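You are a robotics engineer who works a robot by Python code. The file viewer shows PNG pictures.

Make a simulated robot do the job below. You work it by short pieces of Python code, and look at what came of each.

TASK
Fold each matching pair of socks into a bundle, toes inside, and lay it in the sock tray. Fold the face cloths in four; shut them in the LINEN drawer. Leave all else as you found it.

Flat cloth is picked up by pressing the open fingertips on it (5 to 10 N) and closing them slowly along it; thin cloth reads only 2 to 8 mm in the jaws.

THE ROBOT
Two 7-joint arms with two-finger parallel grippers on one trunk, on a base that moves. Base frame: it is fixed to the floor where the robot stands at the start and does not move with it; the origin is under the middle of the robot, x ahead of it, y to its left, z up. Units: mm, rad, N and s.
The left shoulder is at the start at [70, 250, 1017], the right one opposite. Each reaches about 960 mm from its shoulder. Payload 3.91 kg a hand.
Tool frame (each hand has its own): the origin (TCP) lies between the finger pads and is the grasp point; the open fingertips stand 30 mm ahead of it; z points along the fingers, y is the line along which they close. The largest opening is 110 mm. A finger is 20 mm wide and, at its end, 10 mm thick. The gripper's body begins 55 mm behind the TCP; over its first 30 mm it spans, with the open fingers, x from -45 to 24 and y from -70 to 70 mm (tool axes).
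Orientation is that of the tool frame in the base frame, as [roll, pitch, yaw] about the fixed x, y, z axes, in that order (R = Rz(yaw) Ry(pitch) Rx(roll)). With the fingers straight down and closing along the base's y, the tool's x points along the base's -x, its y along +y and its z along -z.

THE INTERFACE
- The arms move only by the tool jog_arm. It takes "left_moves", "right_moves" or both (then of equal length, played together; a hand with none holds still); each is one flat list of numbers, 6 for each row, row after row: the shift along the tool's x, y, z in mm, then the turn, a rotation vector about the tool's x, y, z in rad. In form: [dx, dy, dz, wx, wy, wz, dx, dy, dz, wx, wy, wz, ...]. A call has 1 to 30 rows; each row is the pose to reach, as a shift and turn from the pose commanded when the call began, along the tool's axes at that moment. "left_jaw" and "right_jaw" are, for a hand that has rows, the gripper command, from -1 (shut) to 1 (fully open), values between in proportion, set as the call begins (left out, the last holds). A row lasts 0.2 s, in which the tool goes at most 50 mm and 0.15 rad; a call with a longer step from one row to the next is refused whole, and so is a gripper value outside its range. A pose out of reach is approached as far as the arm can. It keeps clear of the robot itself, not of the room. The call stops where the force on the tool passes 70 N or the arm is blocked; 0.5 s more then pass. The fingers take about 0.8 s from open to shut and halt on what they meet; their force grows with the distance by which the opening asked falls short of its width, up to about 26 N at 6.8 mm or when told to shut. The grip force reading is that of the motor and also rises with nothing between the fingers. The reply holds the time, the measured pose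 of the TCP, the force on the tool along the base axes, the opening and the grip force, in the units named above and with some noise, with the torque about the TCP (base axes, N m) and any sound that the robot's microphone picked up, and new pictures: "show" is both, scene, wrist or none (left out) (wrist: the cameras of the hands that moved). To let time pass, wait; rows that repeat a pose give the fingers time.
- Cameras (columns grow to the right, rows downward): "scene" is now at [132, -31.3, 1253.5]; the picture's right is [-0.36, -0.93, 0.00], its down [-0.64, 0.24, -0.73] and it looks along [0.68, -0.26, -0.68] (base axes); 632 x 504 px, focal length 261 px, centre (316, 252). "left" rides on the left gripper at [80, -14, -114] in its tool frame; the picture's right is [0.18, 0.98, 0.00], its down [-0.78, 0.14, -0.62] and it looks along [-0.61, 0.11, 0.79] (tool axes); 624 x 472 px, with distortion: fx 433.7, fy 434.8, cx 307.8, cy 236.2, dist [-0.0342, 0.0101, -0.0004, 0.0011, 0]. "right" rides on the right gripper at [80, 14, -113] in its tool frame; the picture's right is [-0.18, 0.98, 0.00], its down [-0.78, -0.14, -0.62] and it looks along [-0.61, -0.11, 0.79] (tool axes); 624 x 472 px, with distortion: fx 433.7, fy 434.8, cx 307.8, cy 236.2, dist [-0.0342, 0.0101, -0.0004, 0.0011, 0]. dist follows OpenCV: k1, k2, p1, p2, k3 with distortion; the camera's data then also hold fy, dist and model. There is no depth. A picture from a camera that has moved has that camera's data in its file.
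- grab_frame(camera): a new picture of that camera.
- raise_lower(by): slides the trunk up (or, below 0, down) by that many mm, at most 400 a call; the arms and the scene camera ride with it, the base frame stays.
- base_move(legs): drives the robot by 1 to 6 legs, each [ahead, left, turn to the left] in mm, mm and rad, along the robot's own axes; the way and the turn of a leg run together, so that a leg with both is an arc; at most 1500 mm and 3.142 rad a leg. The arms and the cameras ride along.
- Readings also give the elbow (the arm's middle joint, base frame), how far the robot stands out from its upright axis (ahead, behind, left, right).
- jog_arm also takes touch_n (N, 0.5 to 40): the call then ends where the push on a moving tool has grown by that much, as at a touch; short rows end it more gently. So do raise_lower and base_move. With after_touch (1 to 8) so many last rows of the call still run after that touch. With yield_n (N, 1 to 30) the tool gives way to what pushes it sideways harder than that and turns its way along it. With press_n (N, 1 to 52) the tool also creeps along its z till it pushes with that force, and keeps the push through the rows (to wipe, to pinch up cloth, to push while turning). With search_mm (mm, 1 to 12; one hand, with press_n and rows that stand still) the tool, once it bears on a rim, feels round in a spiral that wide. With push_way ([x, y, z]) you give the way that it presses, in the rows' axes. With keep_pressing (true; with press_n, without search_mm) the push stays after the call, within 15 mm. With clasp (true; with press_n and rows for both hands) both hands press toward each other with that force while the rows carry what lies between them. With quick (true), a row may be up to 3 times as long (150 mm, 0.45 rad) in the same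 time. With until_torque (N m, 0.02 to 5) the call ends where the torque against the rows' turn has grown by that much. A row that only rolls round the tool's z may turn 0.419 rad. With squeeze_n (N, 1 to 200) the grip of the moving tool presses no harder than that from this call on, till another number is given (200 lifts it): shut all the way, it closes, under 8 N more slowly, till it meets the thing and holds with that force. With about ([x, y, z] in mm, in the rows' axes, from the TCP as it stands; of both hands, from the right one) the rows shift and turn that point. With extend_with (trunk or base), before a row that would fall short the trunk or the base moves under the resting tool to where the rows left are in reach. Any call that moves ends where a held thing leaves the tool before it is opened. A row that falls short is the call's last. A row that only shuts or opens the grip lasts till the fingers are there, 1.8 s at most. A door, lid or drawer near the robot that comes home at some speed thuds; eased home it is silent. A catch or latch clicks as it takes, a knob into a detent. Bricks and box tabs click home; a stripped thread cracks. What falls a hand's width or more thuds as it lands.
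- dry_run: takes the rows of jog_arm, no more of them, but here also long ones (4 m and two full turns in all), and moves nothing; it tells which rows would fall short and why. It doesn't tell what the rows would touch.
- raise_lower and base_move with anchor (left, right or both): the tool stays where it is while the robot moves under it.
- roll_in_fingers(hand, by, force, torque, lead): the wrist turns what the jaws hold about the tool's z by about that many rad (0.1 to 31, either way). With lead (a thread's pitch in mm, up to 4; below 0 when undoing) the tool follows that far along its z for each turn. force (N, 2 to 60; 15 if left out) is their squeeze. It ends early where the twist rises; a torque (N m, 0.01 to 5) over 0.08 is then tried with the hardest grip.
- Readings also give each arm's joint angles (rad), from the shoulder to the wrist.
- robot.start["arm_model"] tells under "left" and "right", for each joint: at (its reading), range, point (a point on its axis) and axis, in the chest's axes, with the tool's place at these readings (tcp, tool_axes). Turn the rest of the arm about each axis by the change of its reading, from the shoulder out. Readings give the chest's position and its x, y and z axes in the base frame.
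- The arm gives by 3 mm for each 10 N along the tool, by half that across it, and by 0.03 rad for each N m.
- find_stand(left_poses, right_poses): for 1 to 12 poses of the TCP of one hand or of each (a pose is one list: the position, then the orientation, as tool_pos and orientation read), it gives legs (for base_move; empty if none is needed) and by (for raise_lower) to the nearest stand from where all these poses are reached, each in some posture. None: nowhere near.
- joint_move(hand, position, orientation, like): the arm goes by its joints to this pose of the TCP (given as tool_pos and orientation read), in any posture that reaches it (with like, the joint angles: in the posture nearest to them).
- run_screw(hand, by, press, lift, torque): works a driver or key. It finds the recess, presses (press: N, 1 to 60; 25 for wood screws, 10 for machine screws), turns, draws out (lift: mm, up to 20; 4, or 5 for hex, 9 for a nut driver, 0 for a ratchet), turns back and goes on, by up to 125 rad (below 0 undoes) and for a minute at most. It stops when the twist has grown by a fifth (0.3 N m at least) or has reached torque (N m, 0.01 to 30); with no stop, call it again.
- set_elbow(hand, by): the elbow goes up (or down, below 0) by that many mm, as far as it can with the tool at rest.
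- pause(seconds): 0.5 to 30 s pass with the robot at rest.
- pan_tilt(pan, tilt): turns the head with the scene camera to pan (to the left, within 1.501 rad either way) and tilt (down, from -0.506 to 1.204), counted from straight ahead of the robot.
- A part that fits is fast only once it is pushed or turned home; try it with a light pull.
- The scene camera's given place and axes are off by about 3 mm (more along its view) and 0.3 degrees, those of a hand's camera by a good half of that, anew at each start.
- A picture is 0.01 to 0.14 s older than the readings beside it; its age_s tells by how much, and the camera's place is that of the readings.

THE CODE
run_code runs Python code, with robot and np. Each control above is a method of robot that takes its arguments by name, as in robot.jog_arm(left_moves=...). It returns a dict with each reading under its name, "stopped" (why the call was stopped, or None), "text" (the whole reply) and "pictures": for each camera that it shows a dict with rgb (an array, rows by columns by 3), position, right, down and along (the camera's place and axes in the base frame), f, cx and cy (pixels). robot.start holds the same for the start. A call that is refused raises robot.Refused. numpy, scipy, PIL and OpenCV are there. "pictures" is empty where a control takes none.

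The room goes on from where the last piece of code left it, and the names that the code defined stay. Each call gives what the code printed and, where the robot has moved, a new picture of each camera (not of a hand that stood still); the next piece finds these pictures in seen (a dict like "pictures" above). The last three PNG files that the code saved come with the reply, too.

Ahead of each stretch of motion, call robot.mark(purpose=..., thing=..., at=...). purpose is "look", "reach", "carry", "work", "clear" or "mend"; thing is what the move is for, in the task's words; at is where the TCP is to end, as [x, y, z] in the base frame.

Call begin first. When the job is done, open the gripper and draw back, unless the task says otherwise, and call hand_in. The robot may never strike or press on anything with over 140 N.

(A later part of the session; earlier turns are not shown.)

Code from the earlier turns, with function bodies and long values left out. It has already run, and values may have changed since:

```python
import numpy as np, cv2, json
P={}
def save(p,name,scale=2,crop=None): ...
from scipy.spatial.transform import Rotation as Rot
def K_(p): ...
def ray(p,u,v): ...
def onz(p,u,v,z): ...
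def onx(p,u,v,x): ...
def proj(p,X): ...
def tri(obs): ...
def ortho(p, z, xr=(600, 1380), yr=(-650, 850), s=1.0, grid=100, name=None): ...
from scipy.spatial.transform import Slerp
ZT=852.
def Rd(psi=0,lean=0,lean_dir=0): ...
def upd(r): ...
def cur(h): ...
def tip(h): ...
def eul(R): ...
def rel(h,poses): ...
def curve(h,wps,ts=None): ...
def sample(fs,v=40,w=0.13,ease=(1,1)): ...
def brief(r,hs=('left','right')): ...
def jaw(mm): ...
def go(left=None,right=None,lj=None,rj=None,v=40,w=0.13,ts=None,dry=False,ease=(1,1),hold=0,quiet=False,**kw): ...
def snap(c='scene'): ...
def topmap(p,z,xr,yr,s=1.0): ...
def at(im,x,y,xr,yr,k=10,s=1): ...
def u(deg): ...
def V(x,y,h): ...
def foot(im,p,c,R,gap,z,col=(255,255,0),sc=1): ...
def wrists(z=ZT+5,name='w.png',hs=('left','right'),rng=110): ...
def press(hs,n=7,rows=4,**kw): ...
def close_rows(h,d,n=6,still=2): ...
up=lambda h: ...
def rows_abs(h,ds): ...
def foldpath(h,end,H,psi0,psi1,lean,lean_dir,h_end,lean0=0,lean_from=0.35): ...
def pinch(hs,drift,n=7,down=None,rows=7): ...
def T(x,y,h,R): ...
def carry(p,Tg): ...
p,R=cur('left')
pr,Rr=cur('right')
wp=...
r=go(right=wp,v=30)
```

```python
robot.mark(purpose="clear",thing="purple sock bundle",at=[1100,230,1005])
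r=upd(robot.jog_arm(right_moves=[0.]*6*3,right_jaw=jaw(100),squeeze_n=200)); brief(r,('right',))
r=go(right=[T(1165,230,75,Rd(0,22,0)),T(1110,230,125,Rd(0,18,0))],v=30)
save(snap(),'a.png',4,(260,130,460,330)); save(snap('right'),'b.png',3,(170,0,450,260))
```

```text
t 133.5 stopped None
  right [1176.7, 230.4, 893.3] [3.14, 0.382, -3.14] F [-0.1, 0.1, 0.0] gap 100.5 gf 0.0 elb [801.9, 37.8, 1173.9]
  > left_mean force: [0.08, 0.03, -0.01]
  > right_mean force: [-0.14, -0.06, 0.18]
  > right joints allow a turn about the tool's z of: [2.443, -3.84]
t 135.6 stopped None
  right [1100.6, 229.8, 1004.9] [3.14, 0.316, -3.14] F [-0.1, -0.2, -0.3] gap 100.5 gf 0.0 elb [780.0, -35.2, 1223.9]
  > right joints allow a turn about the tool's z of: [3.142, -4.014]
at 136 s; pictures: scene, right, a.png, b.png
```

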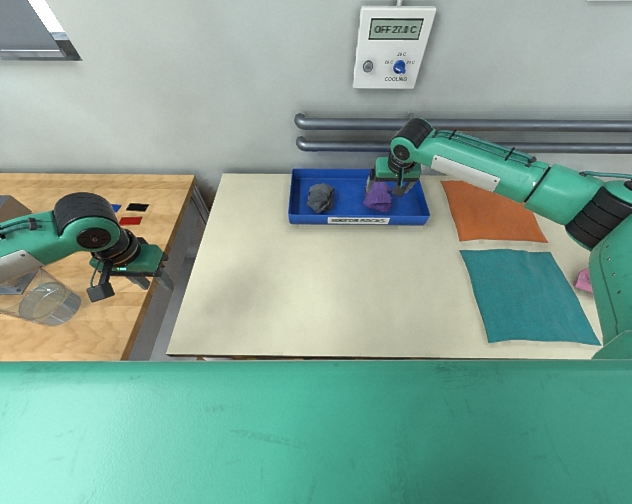

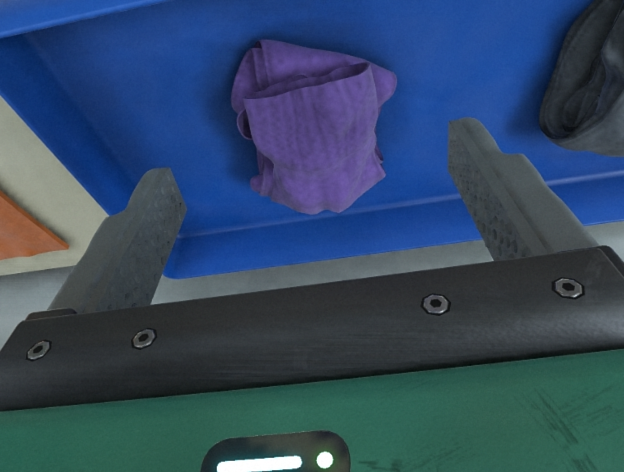

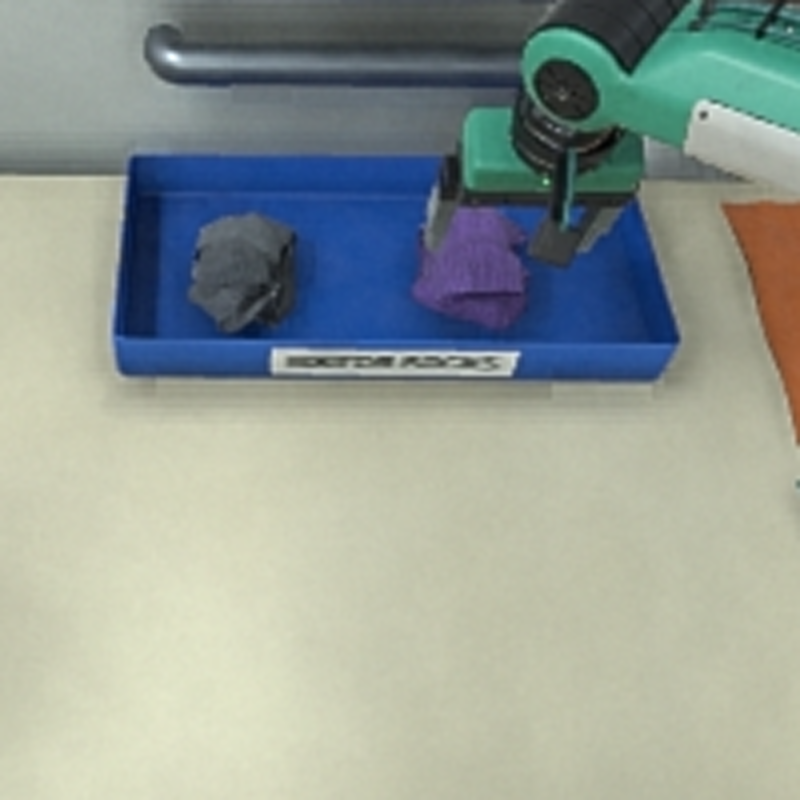

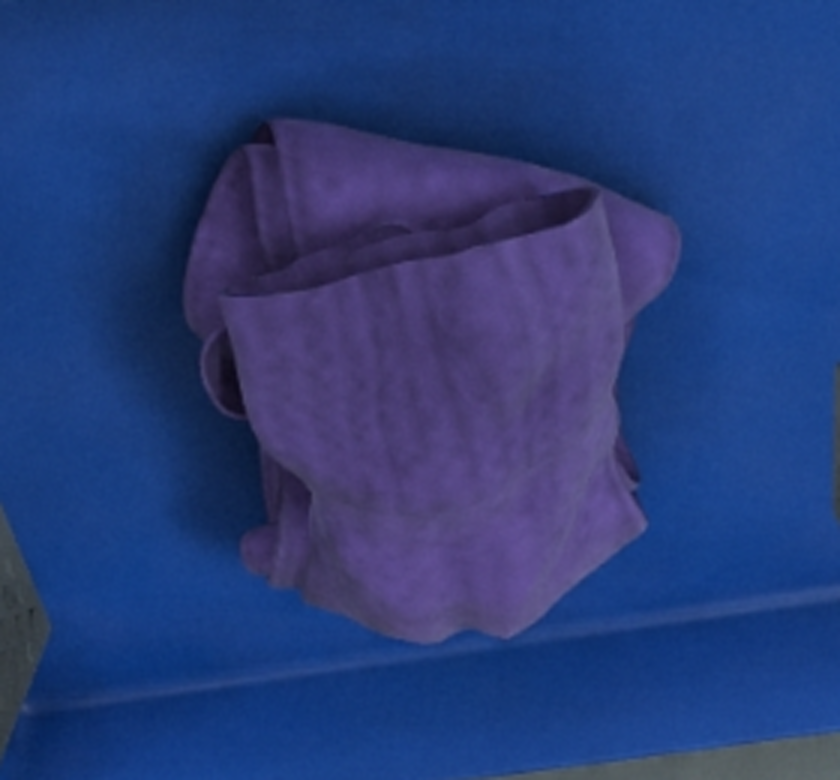

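```python
robot.mark(purpose="clear",thing="sock tray",at=[815,140,1060])
r=go(right=[((950,185,1050),Rd(0,8,0)),((815,140,1060),Rd(0))],v=45,rj=60)
P['tray']=snap()
robot.mark(purpose="reach",thing="face cloths",at=[800,-440,1060])
r=upd(robot.base_move(legs=[[-22,-580,-0.011]])); brief(r); print(r['robot x, y, heading'])
P['s12']=snap(); ortho(P['s12'],855,yr=(-650,250),s=1.3,name='a.png')
P['pk']=snap('right'); save(P['pk'],'b.png',2,(0,0,624,320))
```

```text
t 138.6 stopped None
  right [814.5, 140.8, 1059.3] [3.14, 0.002, -3.14] F [-0.4, -0.1, 0.0] gap 60.5 gf 0.2 elb [622.9, -179.1, 1267.8]
  > right joints allow a turn about the tool's z of: [1.92, -4.014]
t 142.4 stopped None
  left [756.2, 203.8, 1032.6] [3.138, -0.004, -3.14] F [0.1, -0.1, 0.0] gap 40.6 gf 0.1 elb [513.0, 484.1, 1248.9]
  right [802.1, -444.1, 1059.4] [3.14, 0.002, -3.136] F [-0.1, -0.1, -0.1] gap 60.5 gf 0.0 elb [612.0, -764.0, 1267.9]
[368.2, -153.9, 0.016]
at 142 s; pictures: scene, right, left, a.png, b.png
```

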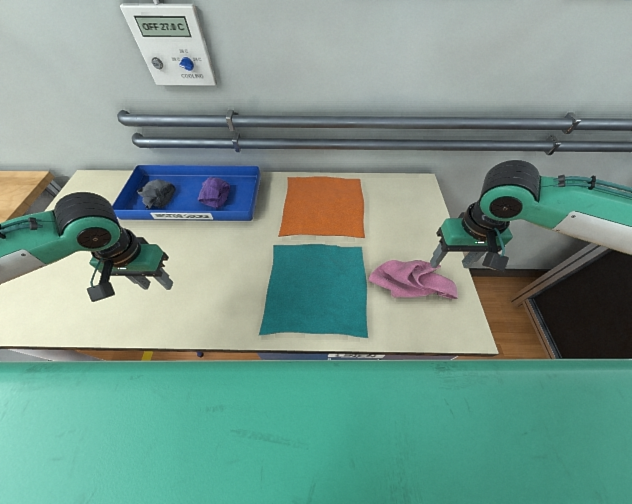

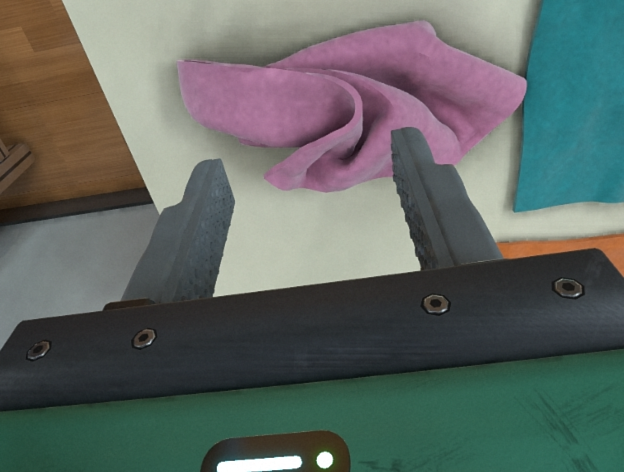

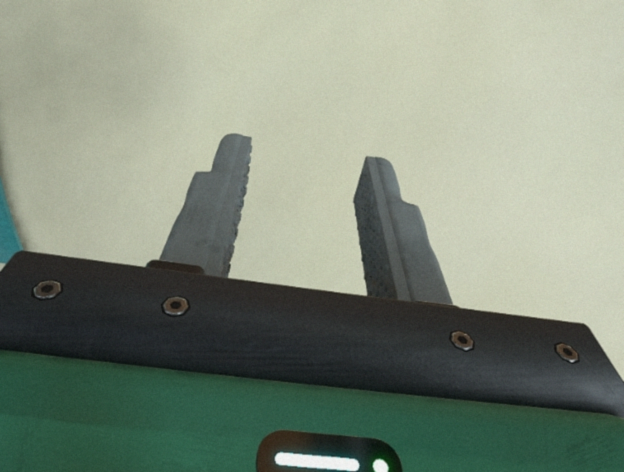

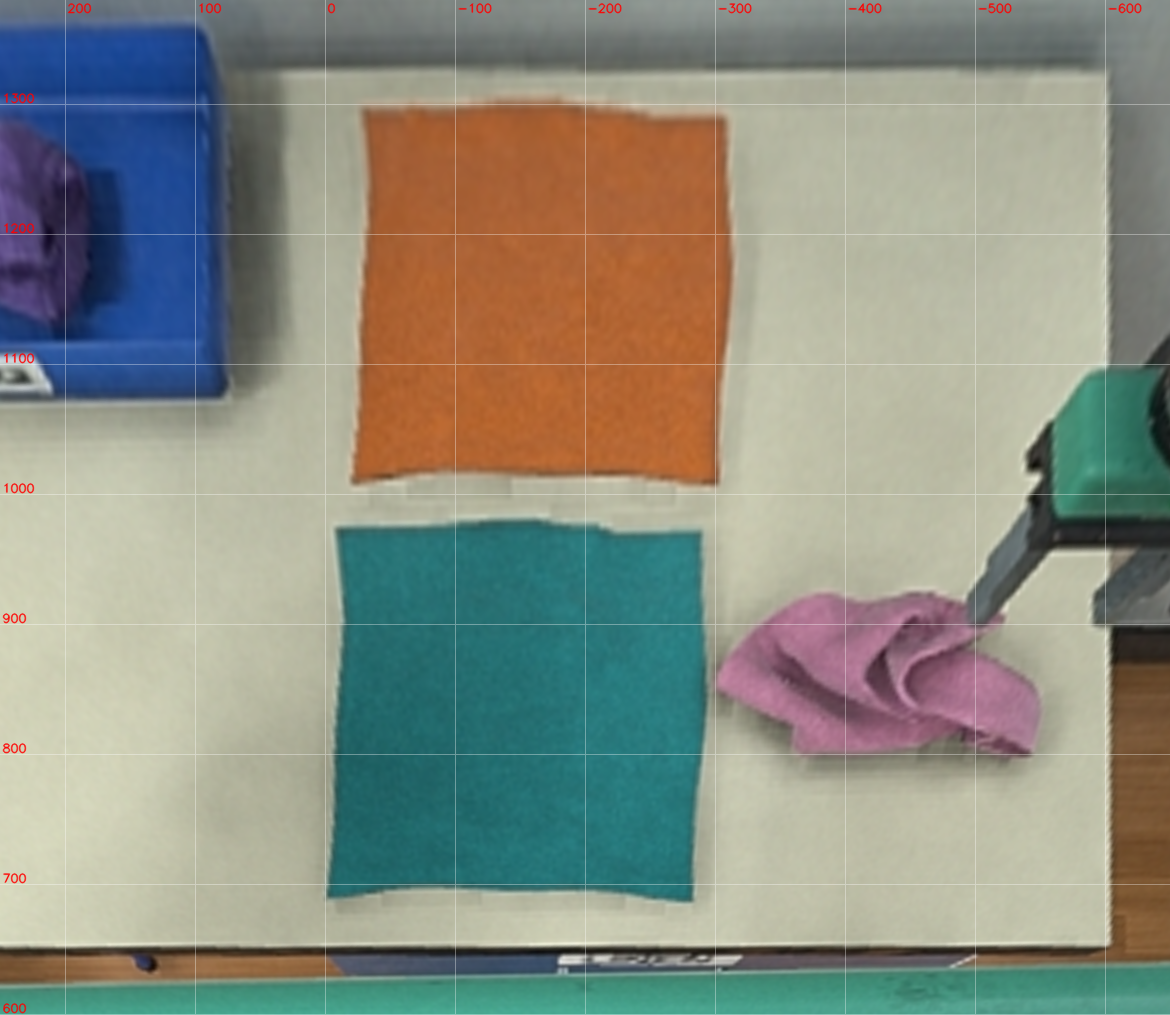

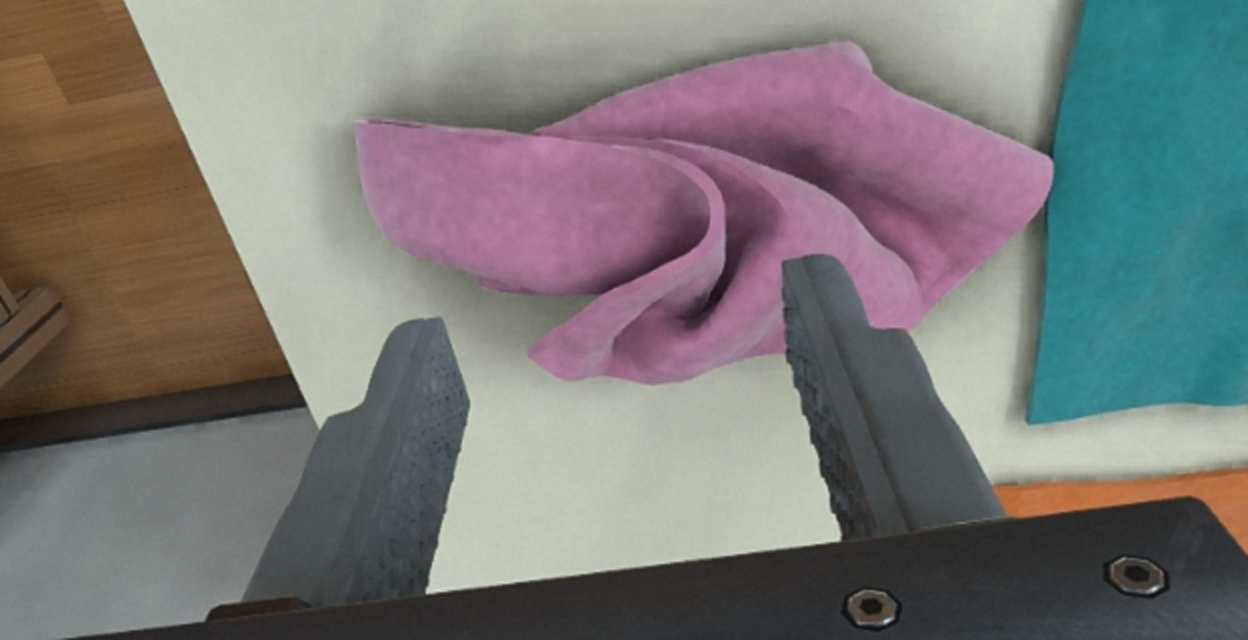

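```python
robot.mark(purpose="reach",thing="teal face cloth (right corners)",at=list(V(954,-267,2)))
L=[(V(860,-30,130),Rd(0)),(V(945,-245,60),Rd(0)),(V(954,-267,14),Rd(0))]
Rr=[(V(750,-360,135),Rd(0)),(V(708,-270,60),Rd(0)),(V(704,-261,14),Rd(0))]
go(left=L,right=Rr,ts=[0.45,0.86,1],dry=True)
r=go(left=L,right=Rr,ts=[0.45,0.86,1],lj=30,rj=30,v=42)
wrists(z=ZT+3,rng=75)
```

```text
17 rows; dry: every row is in reach
t 146.7 stopped None
  left [954.9, -265.7, 896.5] [-3.14, 0.0, -3.139] F [0.0, -0.1, -0.1] gap 30.4 gf 0.2 elb [777.2, 62.1, 1109.9]
  right [704.1, -260.4, 896.3] [3.136, -0.002, 3.138] F [0.0, -0.4, -0.1] gap 30.4 gf 0.1 elb [712.0, -628.9, 1121.9]
  > left joints allow a turn about the tool's z of: [4.189, -2.094]
  > right joints allow a turn about the tool's z of: [1.92, -5.236]
at 147 s; pictures: scene, right, left, w.png
```

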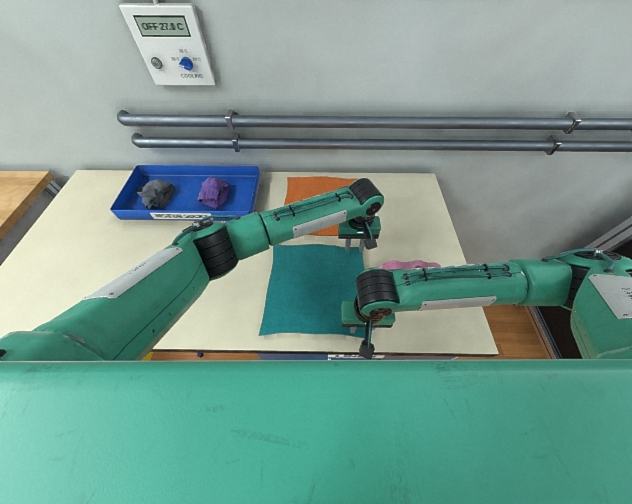

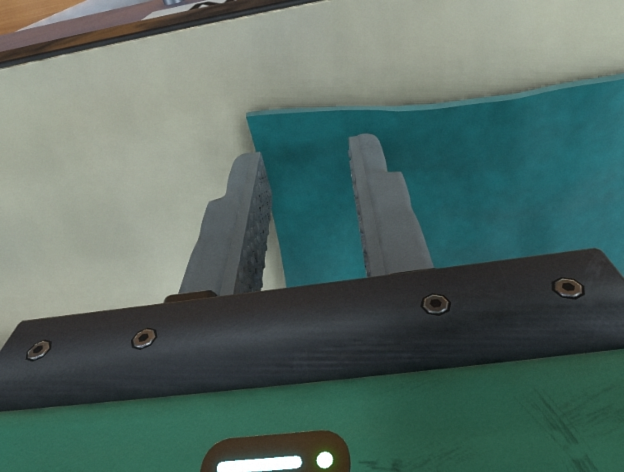

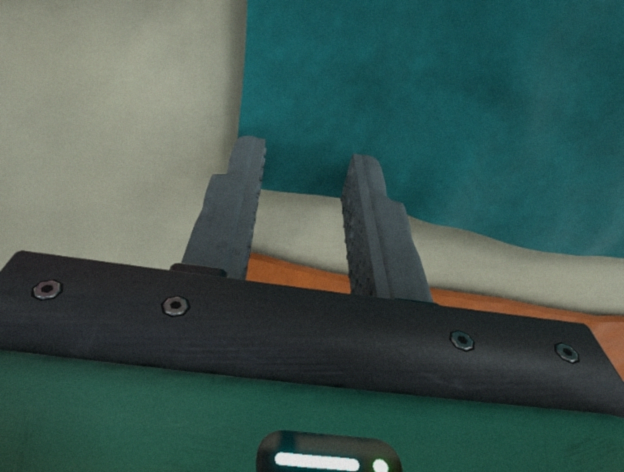

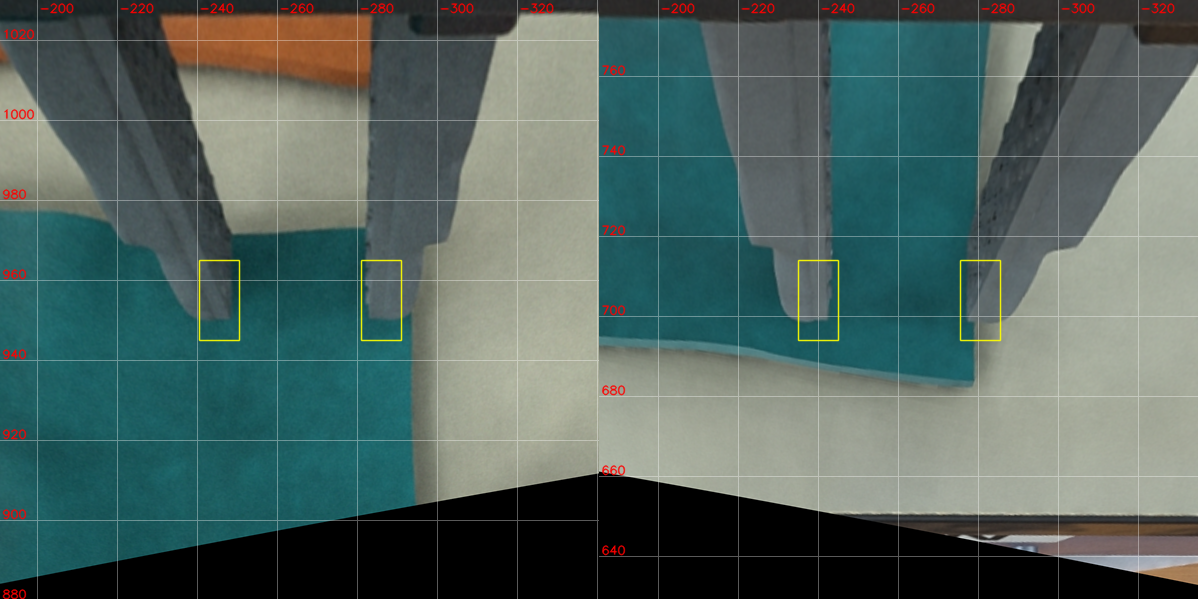

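```python
r=pinch(('left','right'),{'left':[0,12,0],'right':[0,12,0]},n=7,down={'left':[1,-3,-11],'right':[-1,5,-11]},rows=6)
```

```text
t 148.2 stopped None
  left [956.1, -268.4, 885.6] [3.141, 0.0, -3.139] F [-1.2, 1.0, 5.8] gap 30.4 gf 0.0 elb [775.1, 55.9, 1106.9]
  right [703.6, -255.5, 883.6] [3.136, 0.0, 3.138] F [-0.6, -1.9, 7.5] gap 30.4 gf 0.1 elb [709.9, -623.9, 1114.9]
  > left_mean force: [-0.53, 2.56, 9.72]
  > right_mean force: [0.18, -2.47, 9.04]
  > left joints allow a turn about the tool's z of: [4.189, -2.094]
  > right joints allow a turn about the tool's z of: [2.094, -5.236]
t 150.1 stopped None
  left [955.2, -258.6, 885.8] [-3.137, 0.003, 3.141] F [-0.2, -2.3, 7.9] gap 3.8 gf 18.5 elb [773.9, 66.9, 1103.9]
  right [703.2, -242.6, 888.2] [3.138, 0.007, -3.141] F [1.0, -0.4, 9.7] gap 4.2 gf 18.8 elb [716.9, -610.9, 1110.0]
  > left_mean force: [-0.92, -2.16, 7.16]
  > right_mean force: [0.46, -0.41, 10.67]
  > left joints allow a turn about the tool's z of: [4.189, -2.094]
  > right joints allow a turn about the tool's z of: [2.094, -5.236]
at 150 s; pictures: scene, right, left
```

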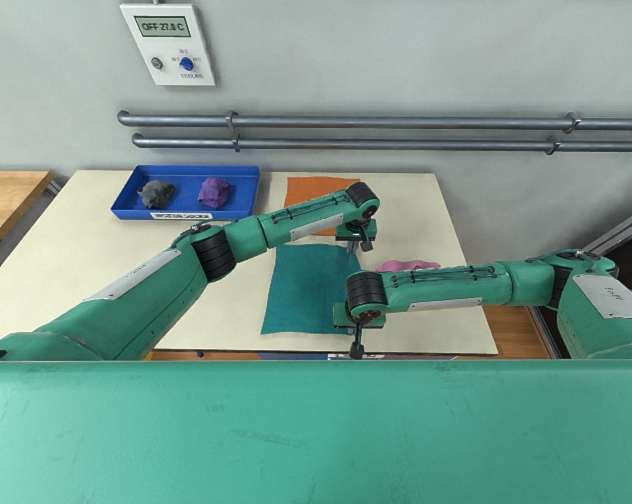

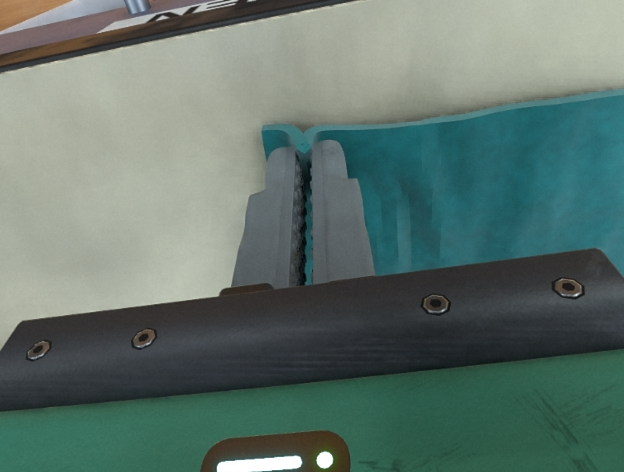

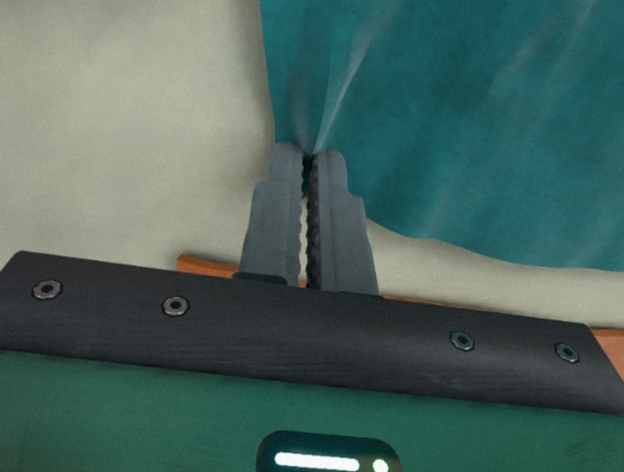

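```python
P['s13']=snap(); ortho(P['s13'],855,xr=(640,1040),yr=(-350,100),s=2,grid=50,name='a.png')
fL=foldpath('left',(951,-46),82,0,0,45,-90,17); fR=foldpath('right',(701,-40),82,0,0,45,-90,17)
d=go(left=fL,right=fR,v=24,dry=True)
```

```text
16 rows; dry: right hand would fall short: row 15, 16 (row 15: the arm would meet the robot's body; short by 11.0 mm and 0.017 rad; no clear posture reaches the last pose from here; it does with the base 71.0 mm ahead and 71.0 to the left; it does with the tool turned by [0.192, -0.122, 0.122] rad about the base axes; with extend_with the robot looks for a place from which the rows are in reach)
at 150 s; pictures: scene, a.png
```

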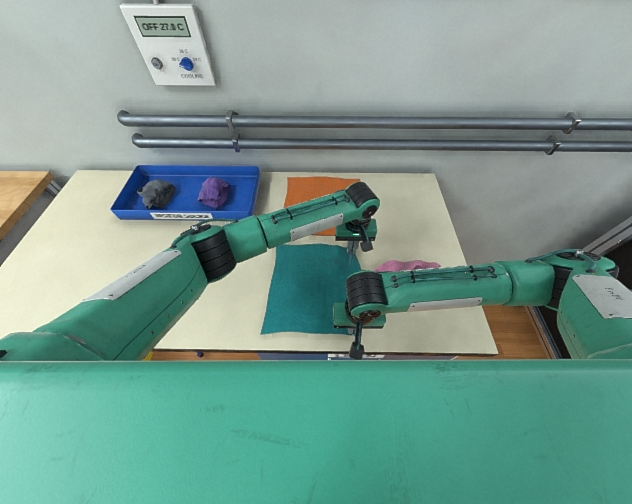

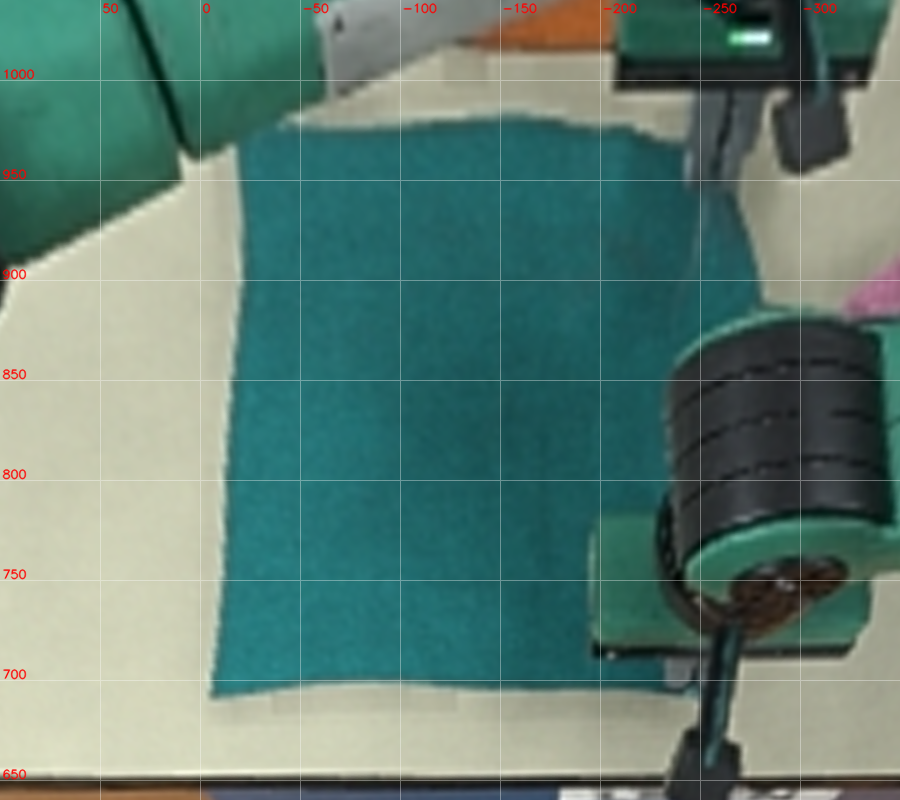

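```python
fL=foldpath('left',(951,-57),82,0,-3,45,-93,17); fR=foldpath('right',(701,-41),82,0,-3,38,-101,16)
d=go(left=fL,right=fR,v=22,dry=True)
if 'every row' in d['text']:
    robot.mark(purpose="work",thing="teal face cloth: first fold",at=list(fL(1)[0]))
    r=go(left=fL,right=fR,v=22,squeeze_n=200)
    P['s14']=snap(); ortho(P['s14'],858,xr=(640,1040),yr=(-350,100),s=2,grid=50,name='a.png')
```

```text
17 rows; dry: every row is in reach
t 153.8 stopped None
  left [952.6, -32.3, 889.1] [-2.356, -0.002, 3.093] F [-0.3, -0.2, 3.7] gap 3.2 gf 17.4 elb [648.9, 306.1, 1050.0]
  right [704.8, -21.6, 888.0] [-2.478, -0.091, 3.058] F [0.3, -0.4, 1.8] gap 3.8 gf 18.4 elb [781.9, -251.1, 1166.1]
  > left joints allow a turn about the tool's z of: [3.316, -2.618]
  > right joints allow a turn about the tool's z of: [1.047, -4.712]
at 154 s; pictures: scene, right, left, a.png
```

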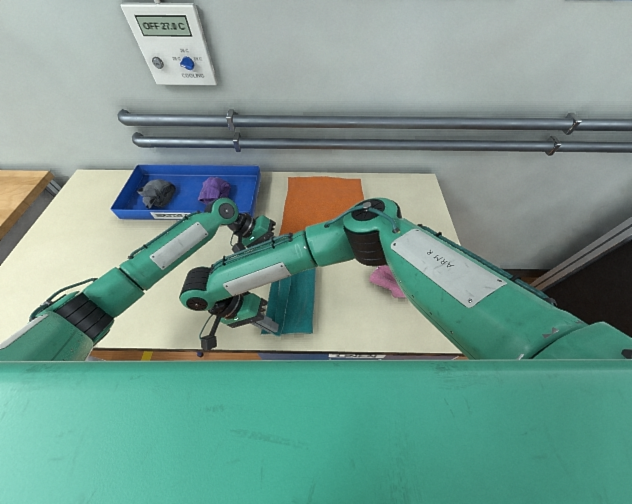

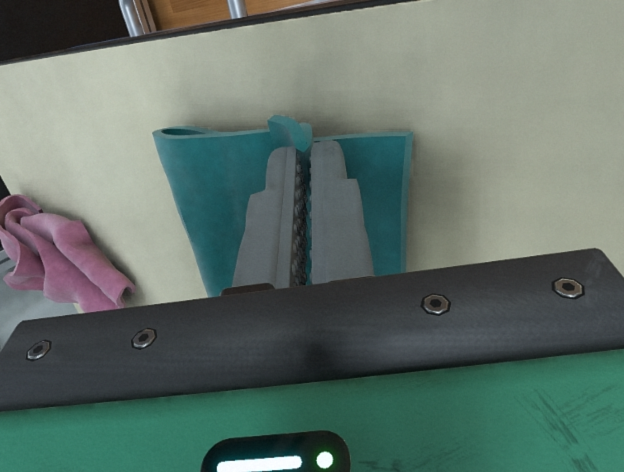

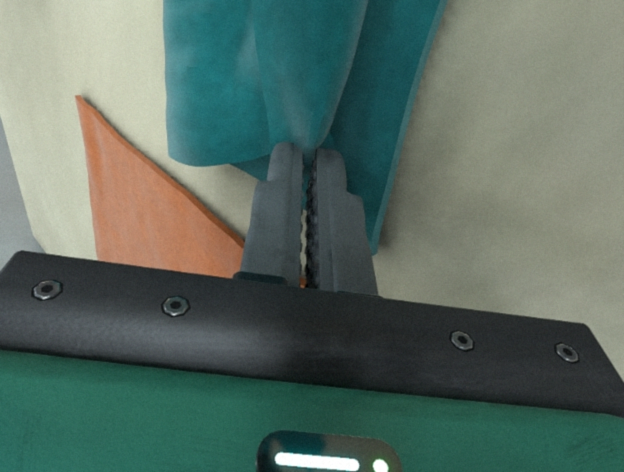

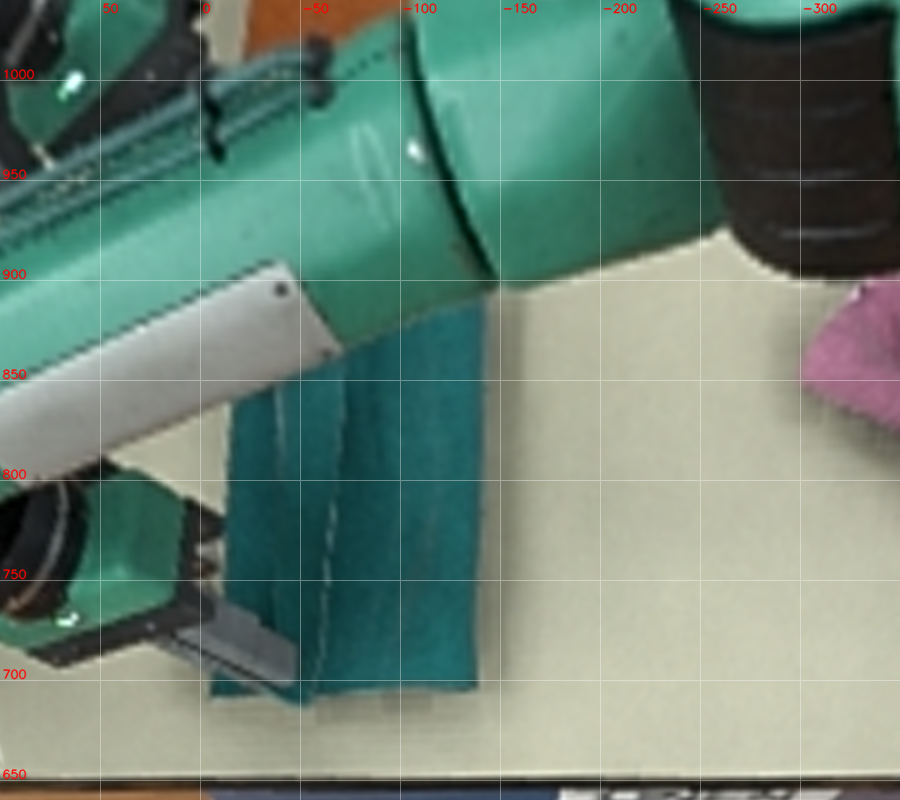

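```python
robot.mark(purpose="clear",thing="teal face cloth after the first fold",at=list(V(960,20,90)))
pl,Rl=cur('left');pr,Rr_=cur('right')
L=[(pl+[0,6,7],Rl),(pl+[0,32,20],Rl),(pl+[0,50,65],Rd(-15,30,-90)),(V(958,25,90),Rd(-75,15,-90))]
Rr=[(pr+[0,6,7],Rr_),(pr+[0,32,20],Rr_),(pr+[10,25,80],Rd(8,22,-100)),(V(890,-200,100),Rd(70,8,90))]
d=go(left=L,right=Rr,ts=[0.08,0.2,0.4,1],v=35,w=0.14,dry=True)
r=go(left=L,right=Rr,ts=[0.08,0.2,0.4,1],v=35,w=0.14,lj=24,rj=24)
P['s15']=snap(); ortho(P['s15'],858,xr=(640,1040),yr=(-350,100),s=2,grid=50,name='a.png')
```

```text
16 rows; dry: every row is in reach
t 158.7 stopped None
  left [957.9, 23.4, 970.6] [-3.07, 0.246, 1.843] F [0.0, 0.2, 0.1] gap 24.3 gf 0.1 elb [697.9, 337.9, 1134.1]
  right [890.4, -201.7, 980.3] [3.093, 0.128, -1.923] F [-0.2, -0.4, -0.1] gap 23.7 gf 0.1 elb [794.9, -580.9, 1241.0]
  > left joints allow a turn about the tool's z of: [2.443, -3.84]
  > right joints allow a turn about the tool's z of: [2.967, -3.142]
at 159 s; pictures: scene, right, left, a.png
```

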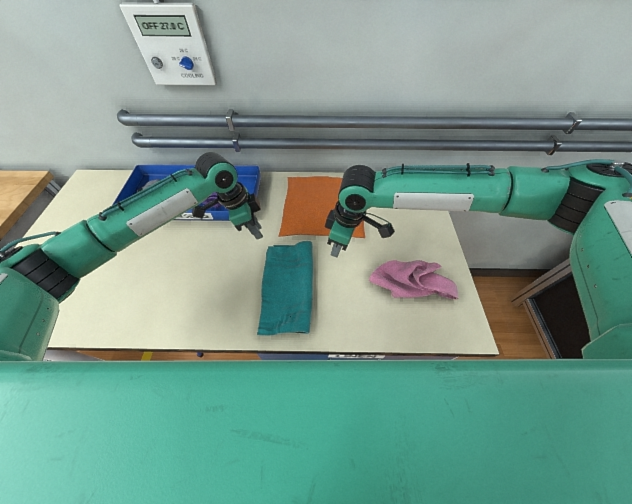

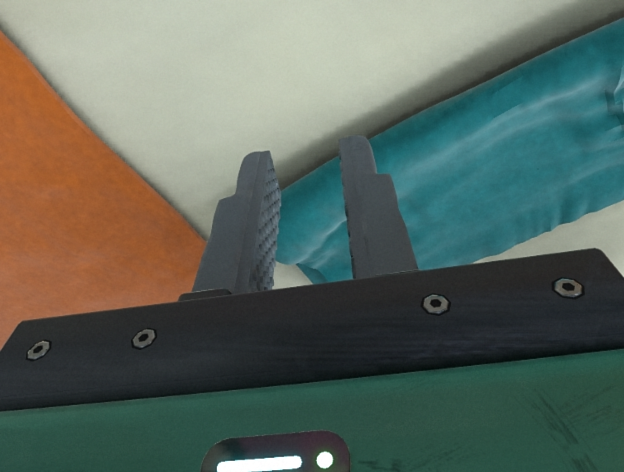

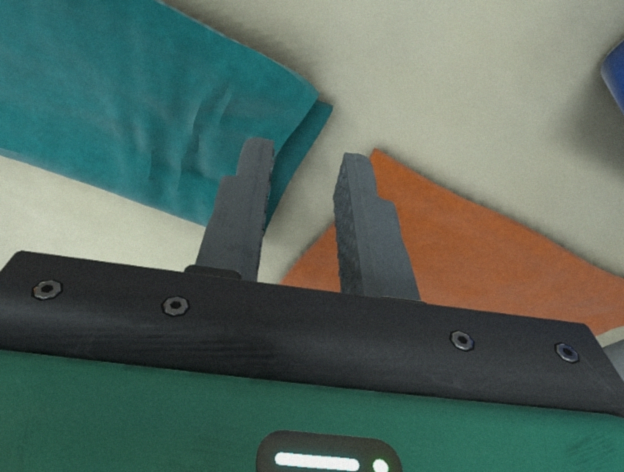

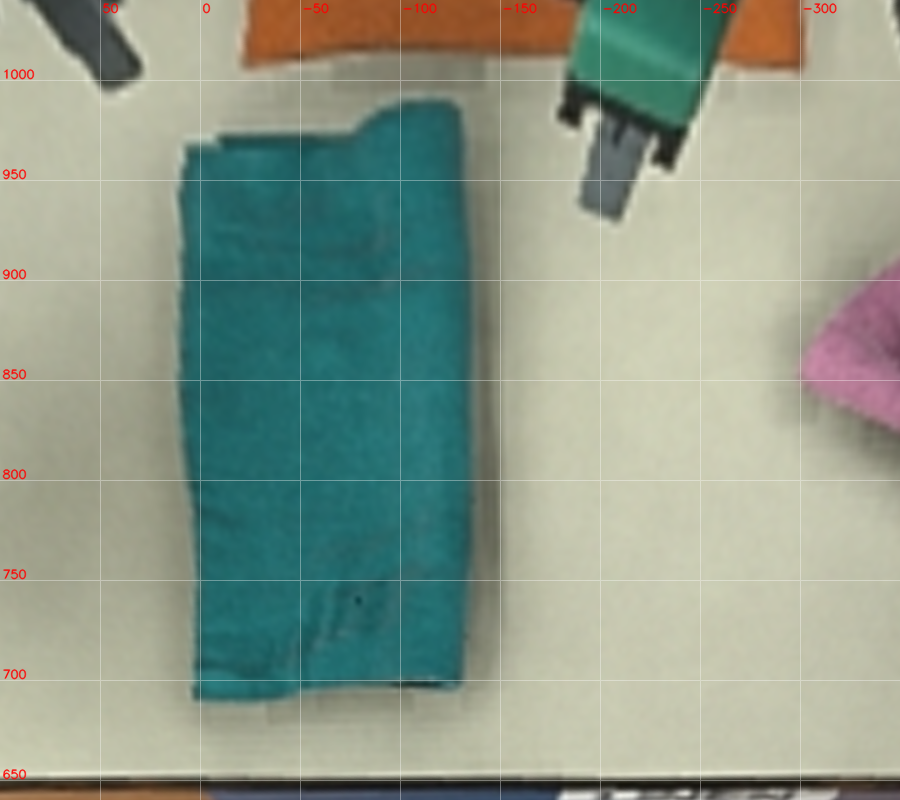

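```python
def Lean(deg,heading):
    a=np.radians(heading); return Rot.from_rotvec(np.array([np.sin(a),-np.cos(a),0])*np.radians(deg)).as_matrix()
def fold2(h,end,H,Rend,h_end,lean_from=0.35):
    t0=tip(h); e=np.array([end[0],end[1],ZT+h_end],float); sl=Slerp([0,1],Rot.from_matrix([cur(h)[1],Rend]))
    def f(s):
        th=np.pi*s; k=0.5*(0.5-0.5*np.cos(th))+0.5*s
        t=t0+(e-t0)*k+up(H*np.sin(th)**0.9 if 0<s<1 else 0)
        q=np.clip((s-lean_from)/(1-lean_from),0,1); q=q*q*(3-2*q)*0.5+0.5*q
        R=sl(q).as_matrix(); return t-30*R[:,2],R
    return f
SL=Lean(12,-90)@Rd(-90); SR=Lean(12,90)@Rd(90)
RL0=Lean(3.5,180)@SL; RR0=Lean(2,180)@SR
L=[T(952,-15,55,RL0),T(949,-24,22,RL0)]; Rr=[T(940,-125,60,RR0),T(950,-112,30,RR0)]
for ln in (42,35):
    d=go(left=L+[T(840,-22,100,Lean(10,0)@SL),T(744,-20,22,Lean(ln,0)@SL)],right=Rr+[T(840,-110,100,Lean(10,0)@SR),T(744,-108,26,Lean(ln,0)@SR)],ts=[0.2,0.3,0.65,1],dry=True)
```

```text
15 rows; dry: every row is in reach
14 rows; dry: every row is in reach
at 159 s; pictures: scene
```

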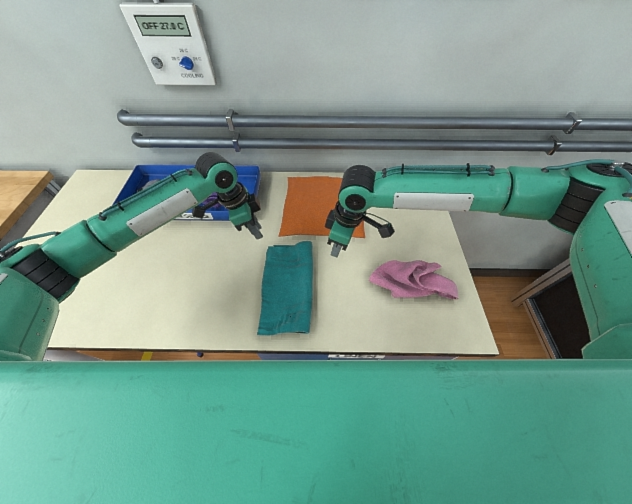

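```python
robot.mark(purpose="reach",thing="teal face cloth (far corners)",at=list(L[-1][0]))
r=go(left=L,right=Rr,ts=[0.65,1],lj=34,rj=34,v=32)
wrists(z=ZT+5,rng=75); print(tip('left'),tip('right'))
```

```text
t 160.7 stopped None
  left [950.6, -17.7, 902.8] [-3.086, 0.216, 1.581] F [-0.1, 0.1, -0.3] gap 34.2 gf 0.0 elb [712.0, 300.9, 1111.0]
  right [950.6, -118.0, 912.0] [3.105, 0.208, -1.578] F [-0.2, -0.2, 0.1] gap 33.6 gf 0.2 elb [816.9, -489.0, 1198.1]
  > left joints allow a turn about the tool's z of: [2.269, -4.363]
  > right joints allow a turn about the tool's z of: [3.491, -2.618]
[949.  -24.1 873.5] [ 949.5 -111.8  882.7]
at 161 s; pictures: scene, right, left, w.png
```

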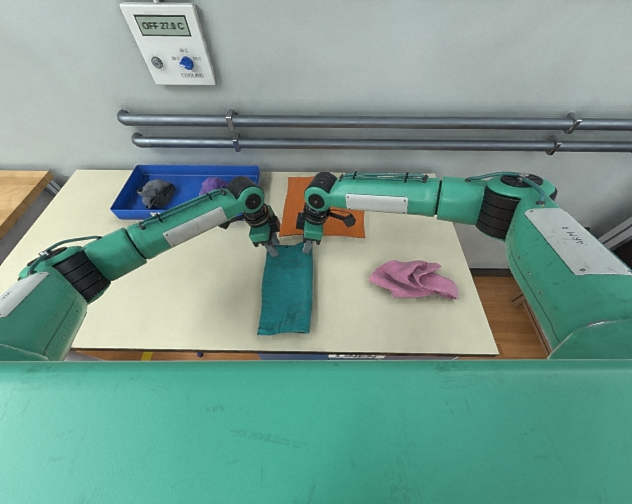

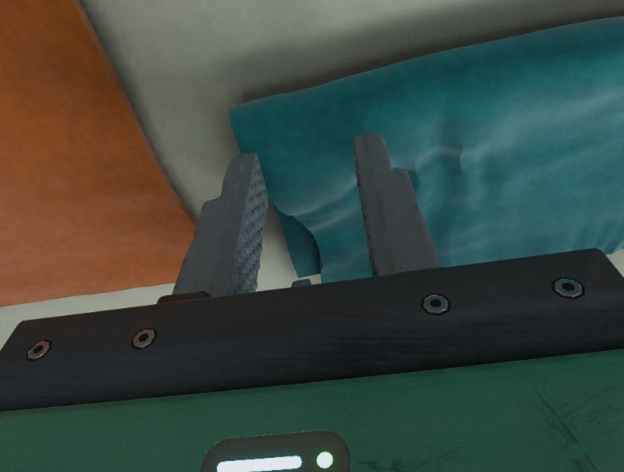

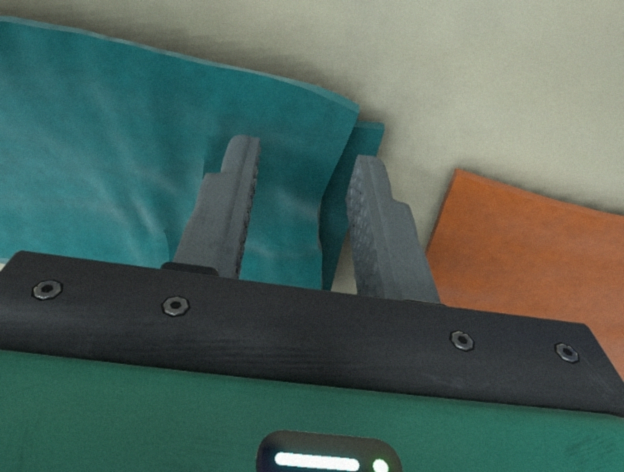

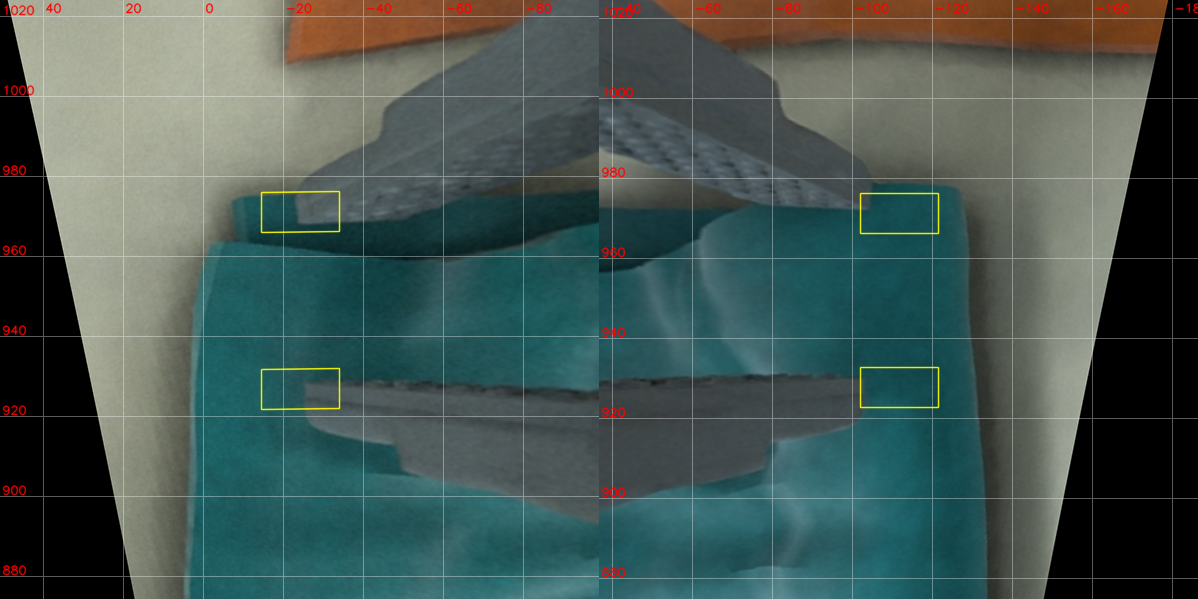

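```python
r=pinch(('left','right'),{'left':[-14,0,0],'right':[-14,0,0]},n=7,down={'left':[-1,2,-11],'right':[0,-1,-19]},rows=7)
print(tip('left'),tip('right'))
```

```text
t 162.3 stopped None
  left [949.6, -17.6, 887.4] [-3.087, 0.216, 1.58] F [-0.5, 0.0, 7.0] gap 34.2 gf 0.2 elb [710.1, 298.0, 1104.8]
  right [950.2, -117.2, 887.9] [3.108, 0.208, -1.577] F [-0.8, -1.7, 6.9] gap 33.6 gf 0.0 elb [813.0, -482.9, 1183.3]
  > left_mean force: [-0.08, 0.42, 7.22]
  > right_mean force: [-0.62, -1.3, 6.0]
  > left joints allow a turn about the tool's z of: [2.269, -4.363]
  > right joints allow a turn about the tool's z of: [3.491, -2.618]
t 163.9 stopped None
  left [936.1, -18.5, 887.5] [-3.086, 0.22, 1.579] F [1.8, -1.2, 6.6] gap 7.7 gf 20.2 elb [702.9, 304.1, 1102.9]
  right [937.4, -116.9, 888.4] [3.108, 0.213, -1.578] F [1.7, 0.7, 6.5] gap 5.1 gf 23.8 elb [811.0, -488.1, 1181.9]
  > left_mean force: [1.86, -0.9, 7.1]
  > right_mean force: [1.88, 0.85, 6.88]
  > left joints allow a turn about the tool's z of: [2.269, -4.363]
  > right joints allow a turn about the tool's z of: [3.491, -2.618]
[934.5 -25.1 858.3] [ 936.4 -110.6  859.1]
at 164 s; pictures: scene, right, left
```

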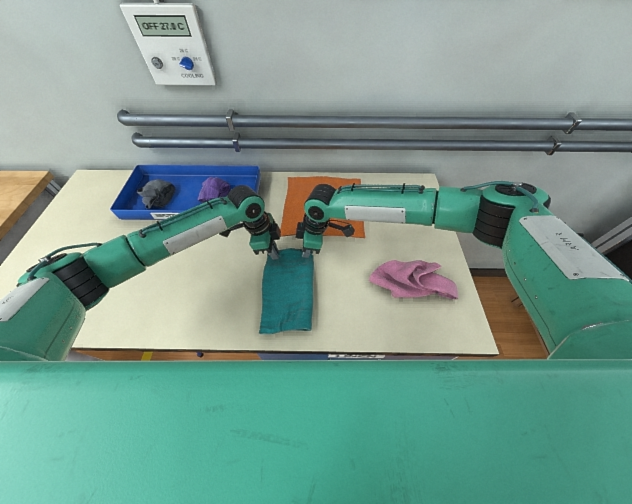

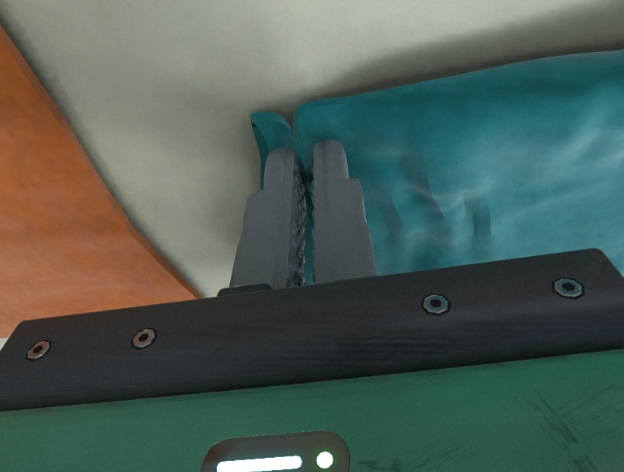

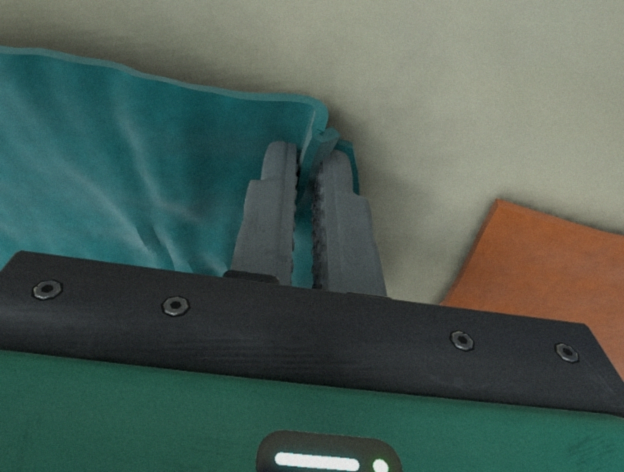

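```python
p=snap(); print(onz(p,259.5,333,857),onz(p,311,331,857))
fL=fold2('left',(746,-26),76,Lean(42,0)@SL,25); fR=fold2('right',(749,-112),76,Lean(42,0)@SR,29)
d=go(left=fL,right=fR,v=22,dry=True)
if 'every row' in d['text']:
    robot.mark(purpose="work",thing="teal face cloth: second fold",at=list(fL(1)[0]))
    r=go(left=fL,right=fR,v=22,squeeze_n=200)
    P['s16']=snap(); ortho(P['s16'],860,xr=(640,1040),yr=(-350,100),s=2,grid=50,name='a.png')
```

```text
[693.7  -3.2 857. ] [ 701.  -136.1  857. ]
16 rows; dry: every row is in reach
t 168.2 stopped None
  left [725.5, -18.7, 896.0] [2.403, 0.145, 1.428] F [0.2, -0.5, 0.4] gap 6.7 gf 17.6 elb [555.2, 384.9, 1066.9]
  right [728.6, -118.9, 899.7] [-2.4, 0.156, -1.428] F [-0.2, 0.8, -0.2] gap 4.2 gf 21.5 elb [797.0, -460.0, 1136.1]
  > left joints allow a turn about the tool's z of: [3.84, -4.538]
  > right joints allow a turn about the tool's z of: [4.014, -4.189]
at 168 s; pictures: scene, right, left, a.png
```

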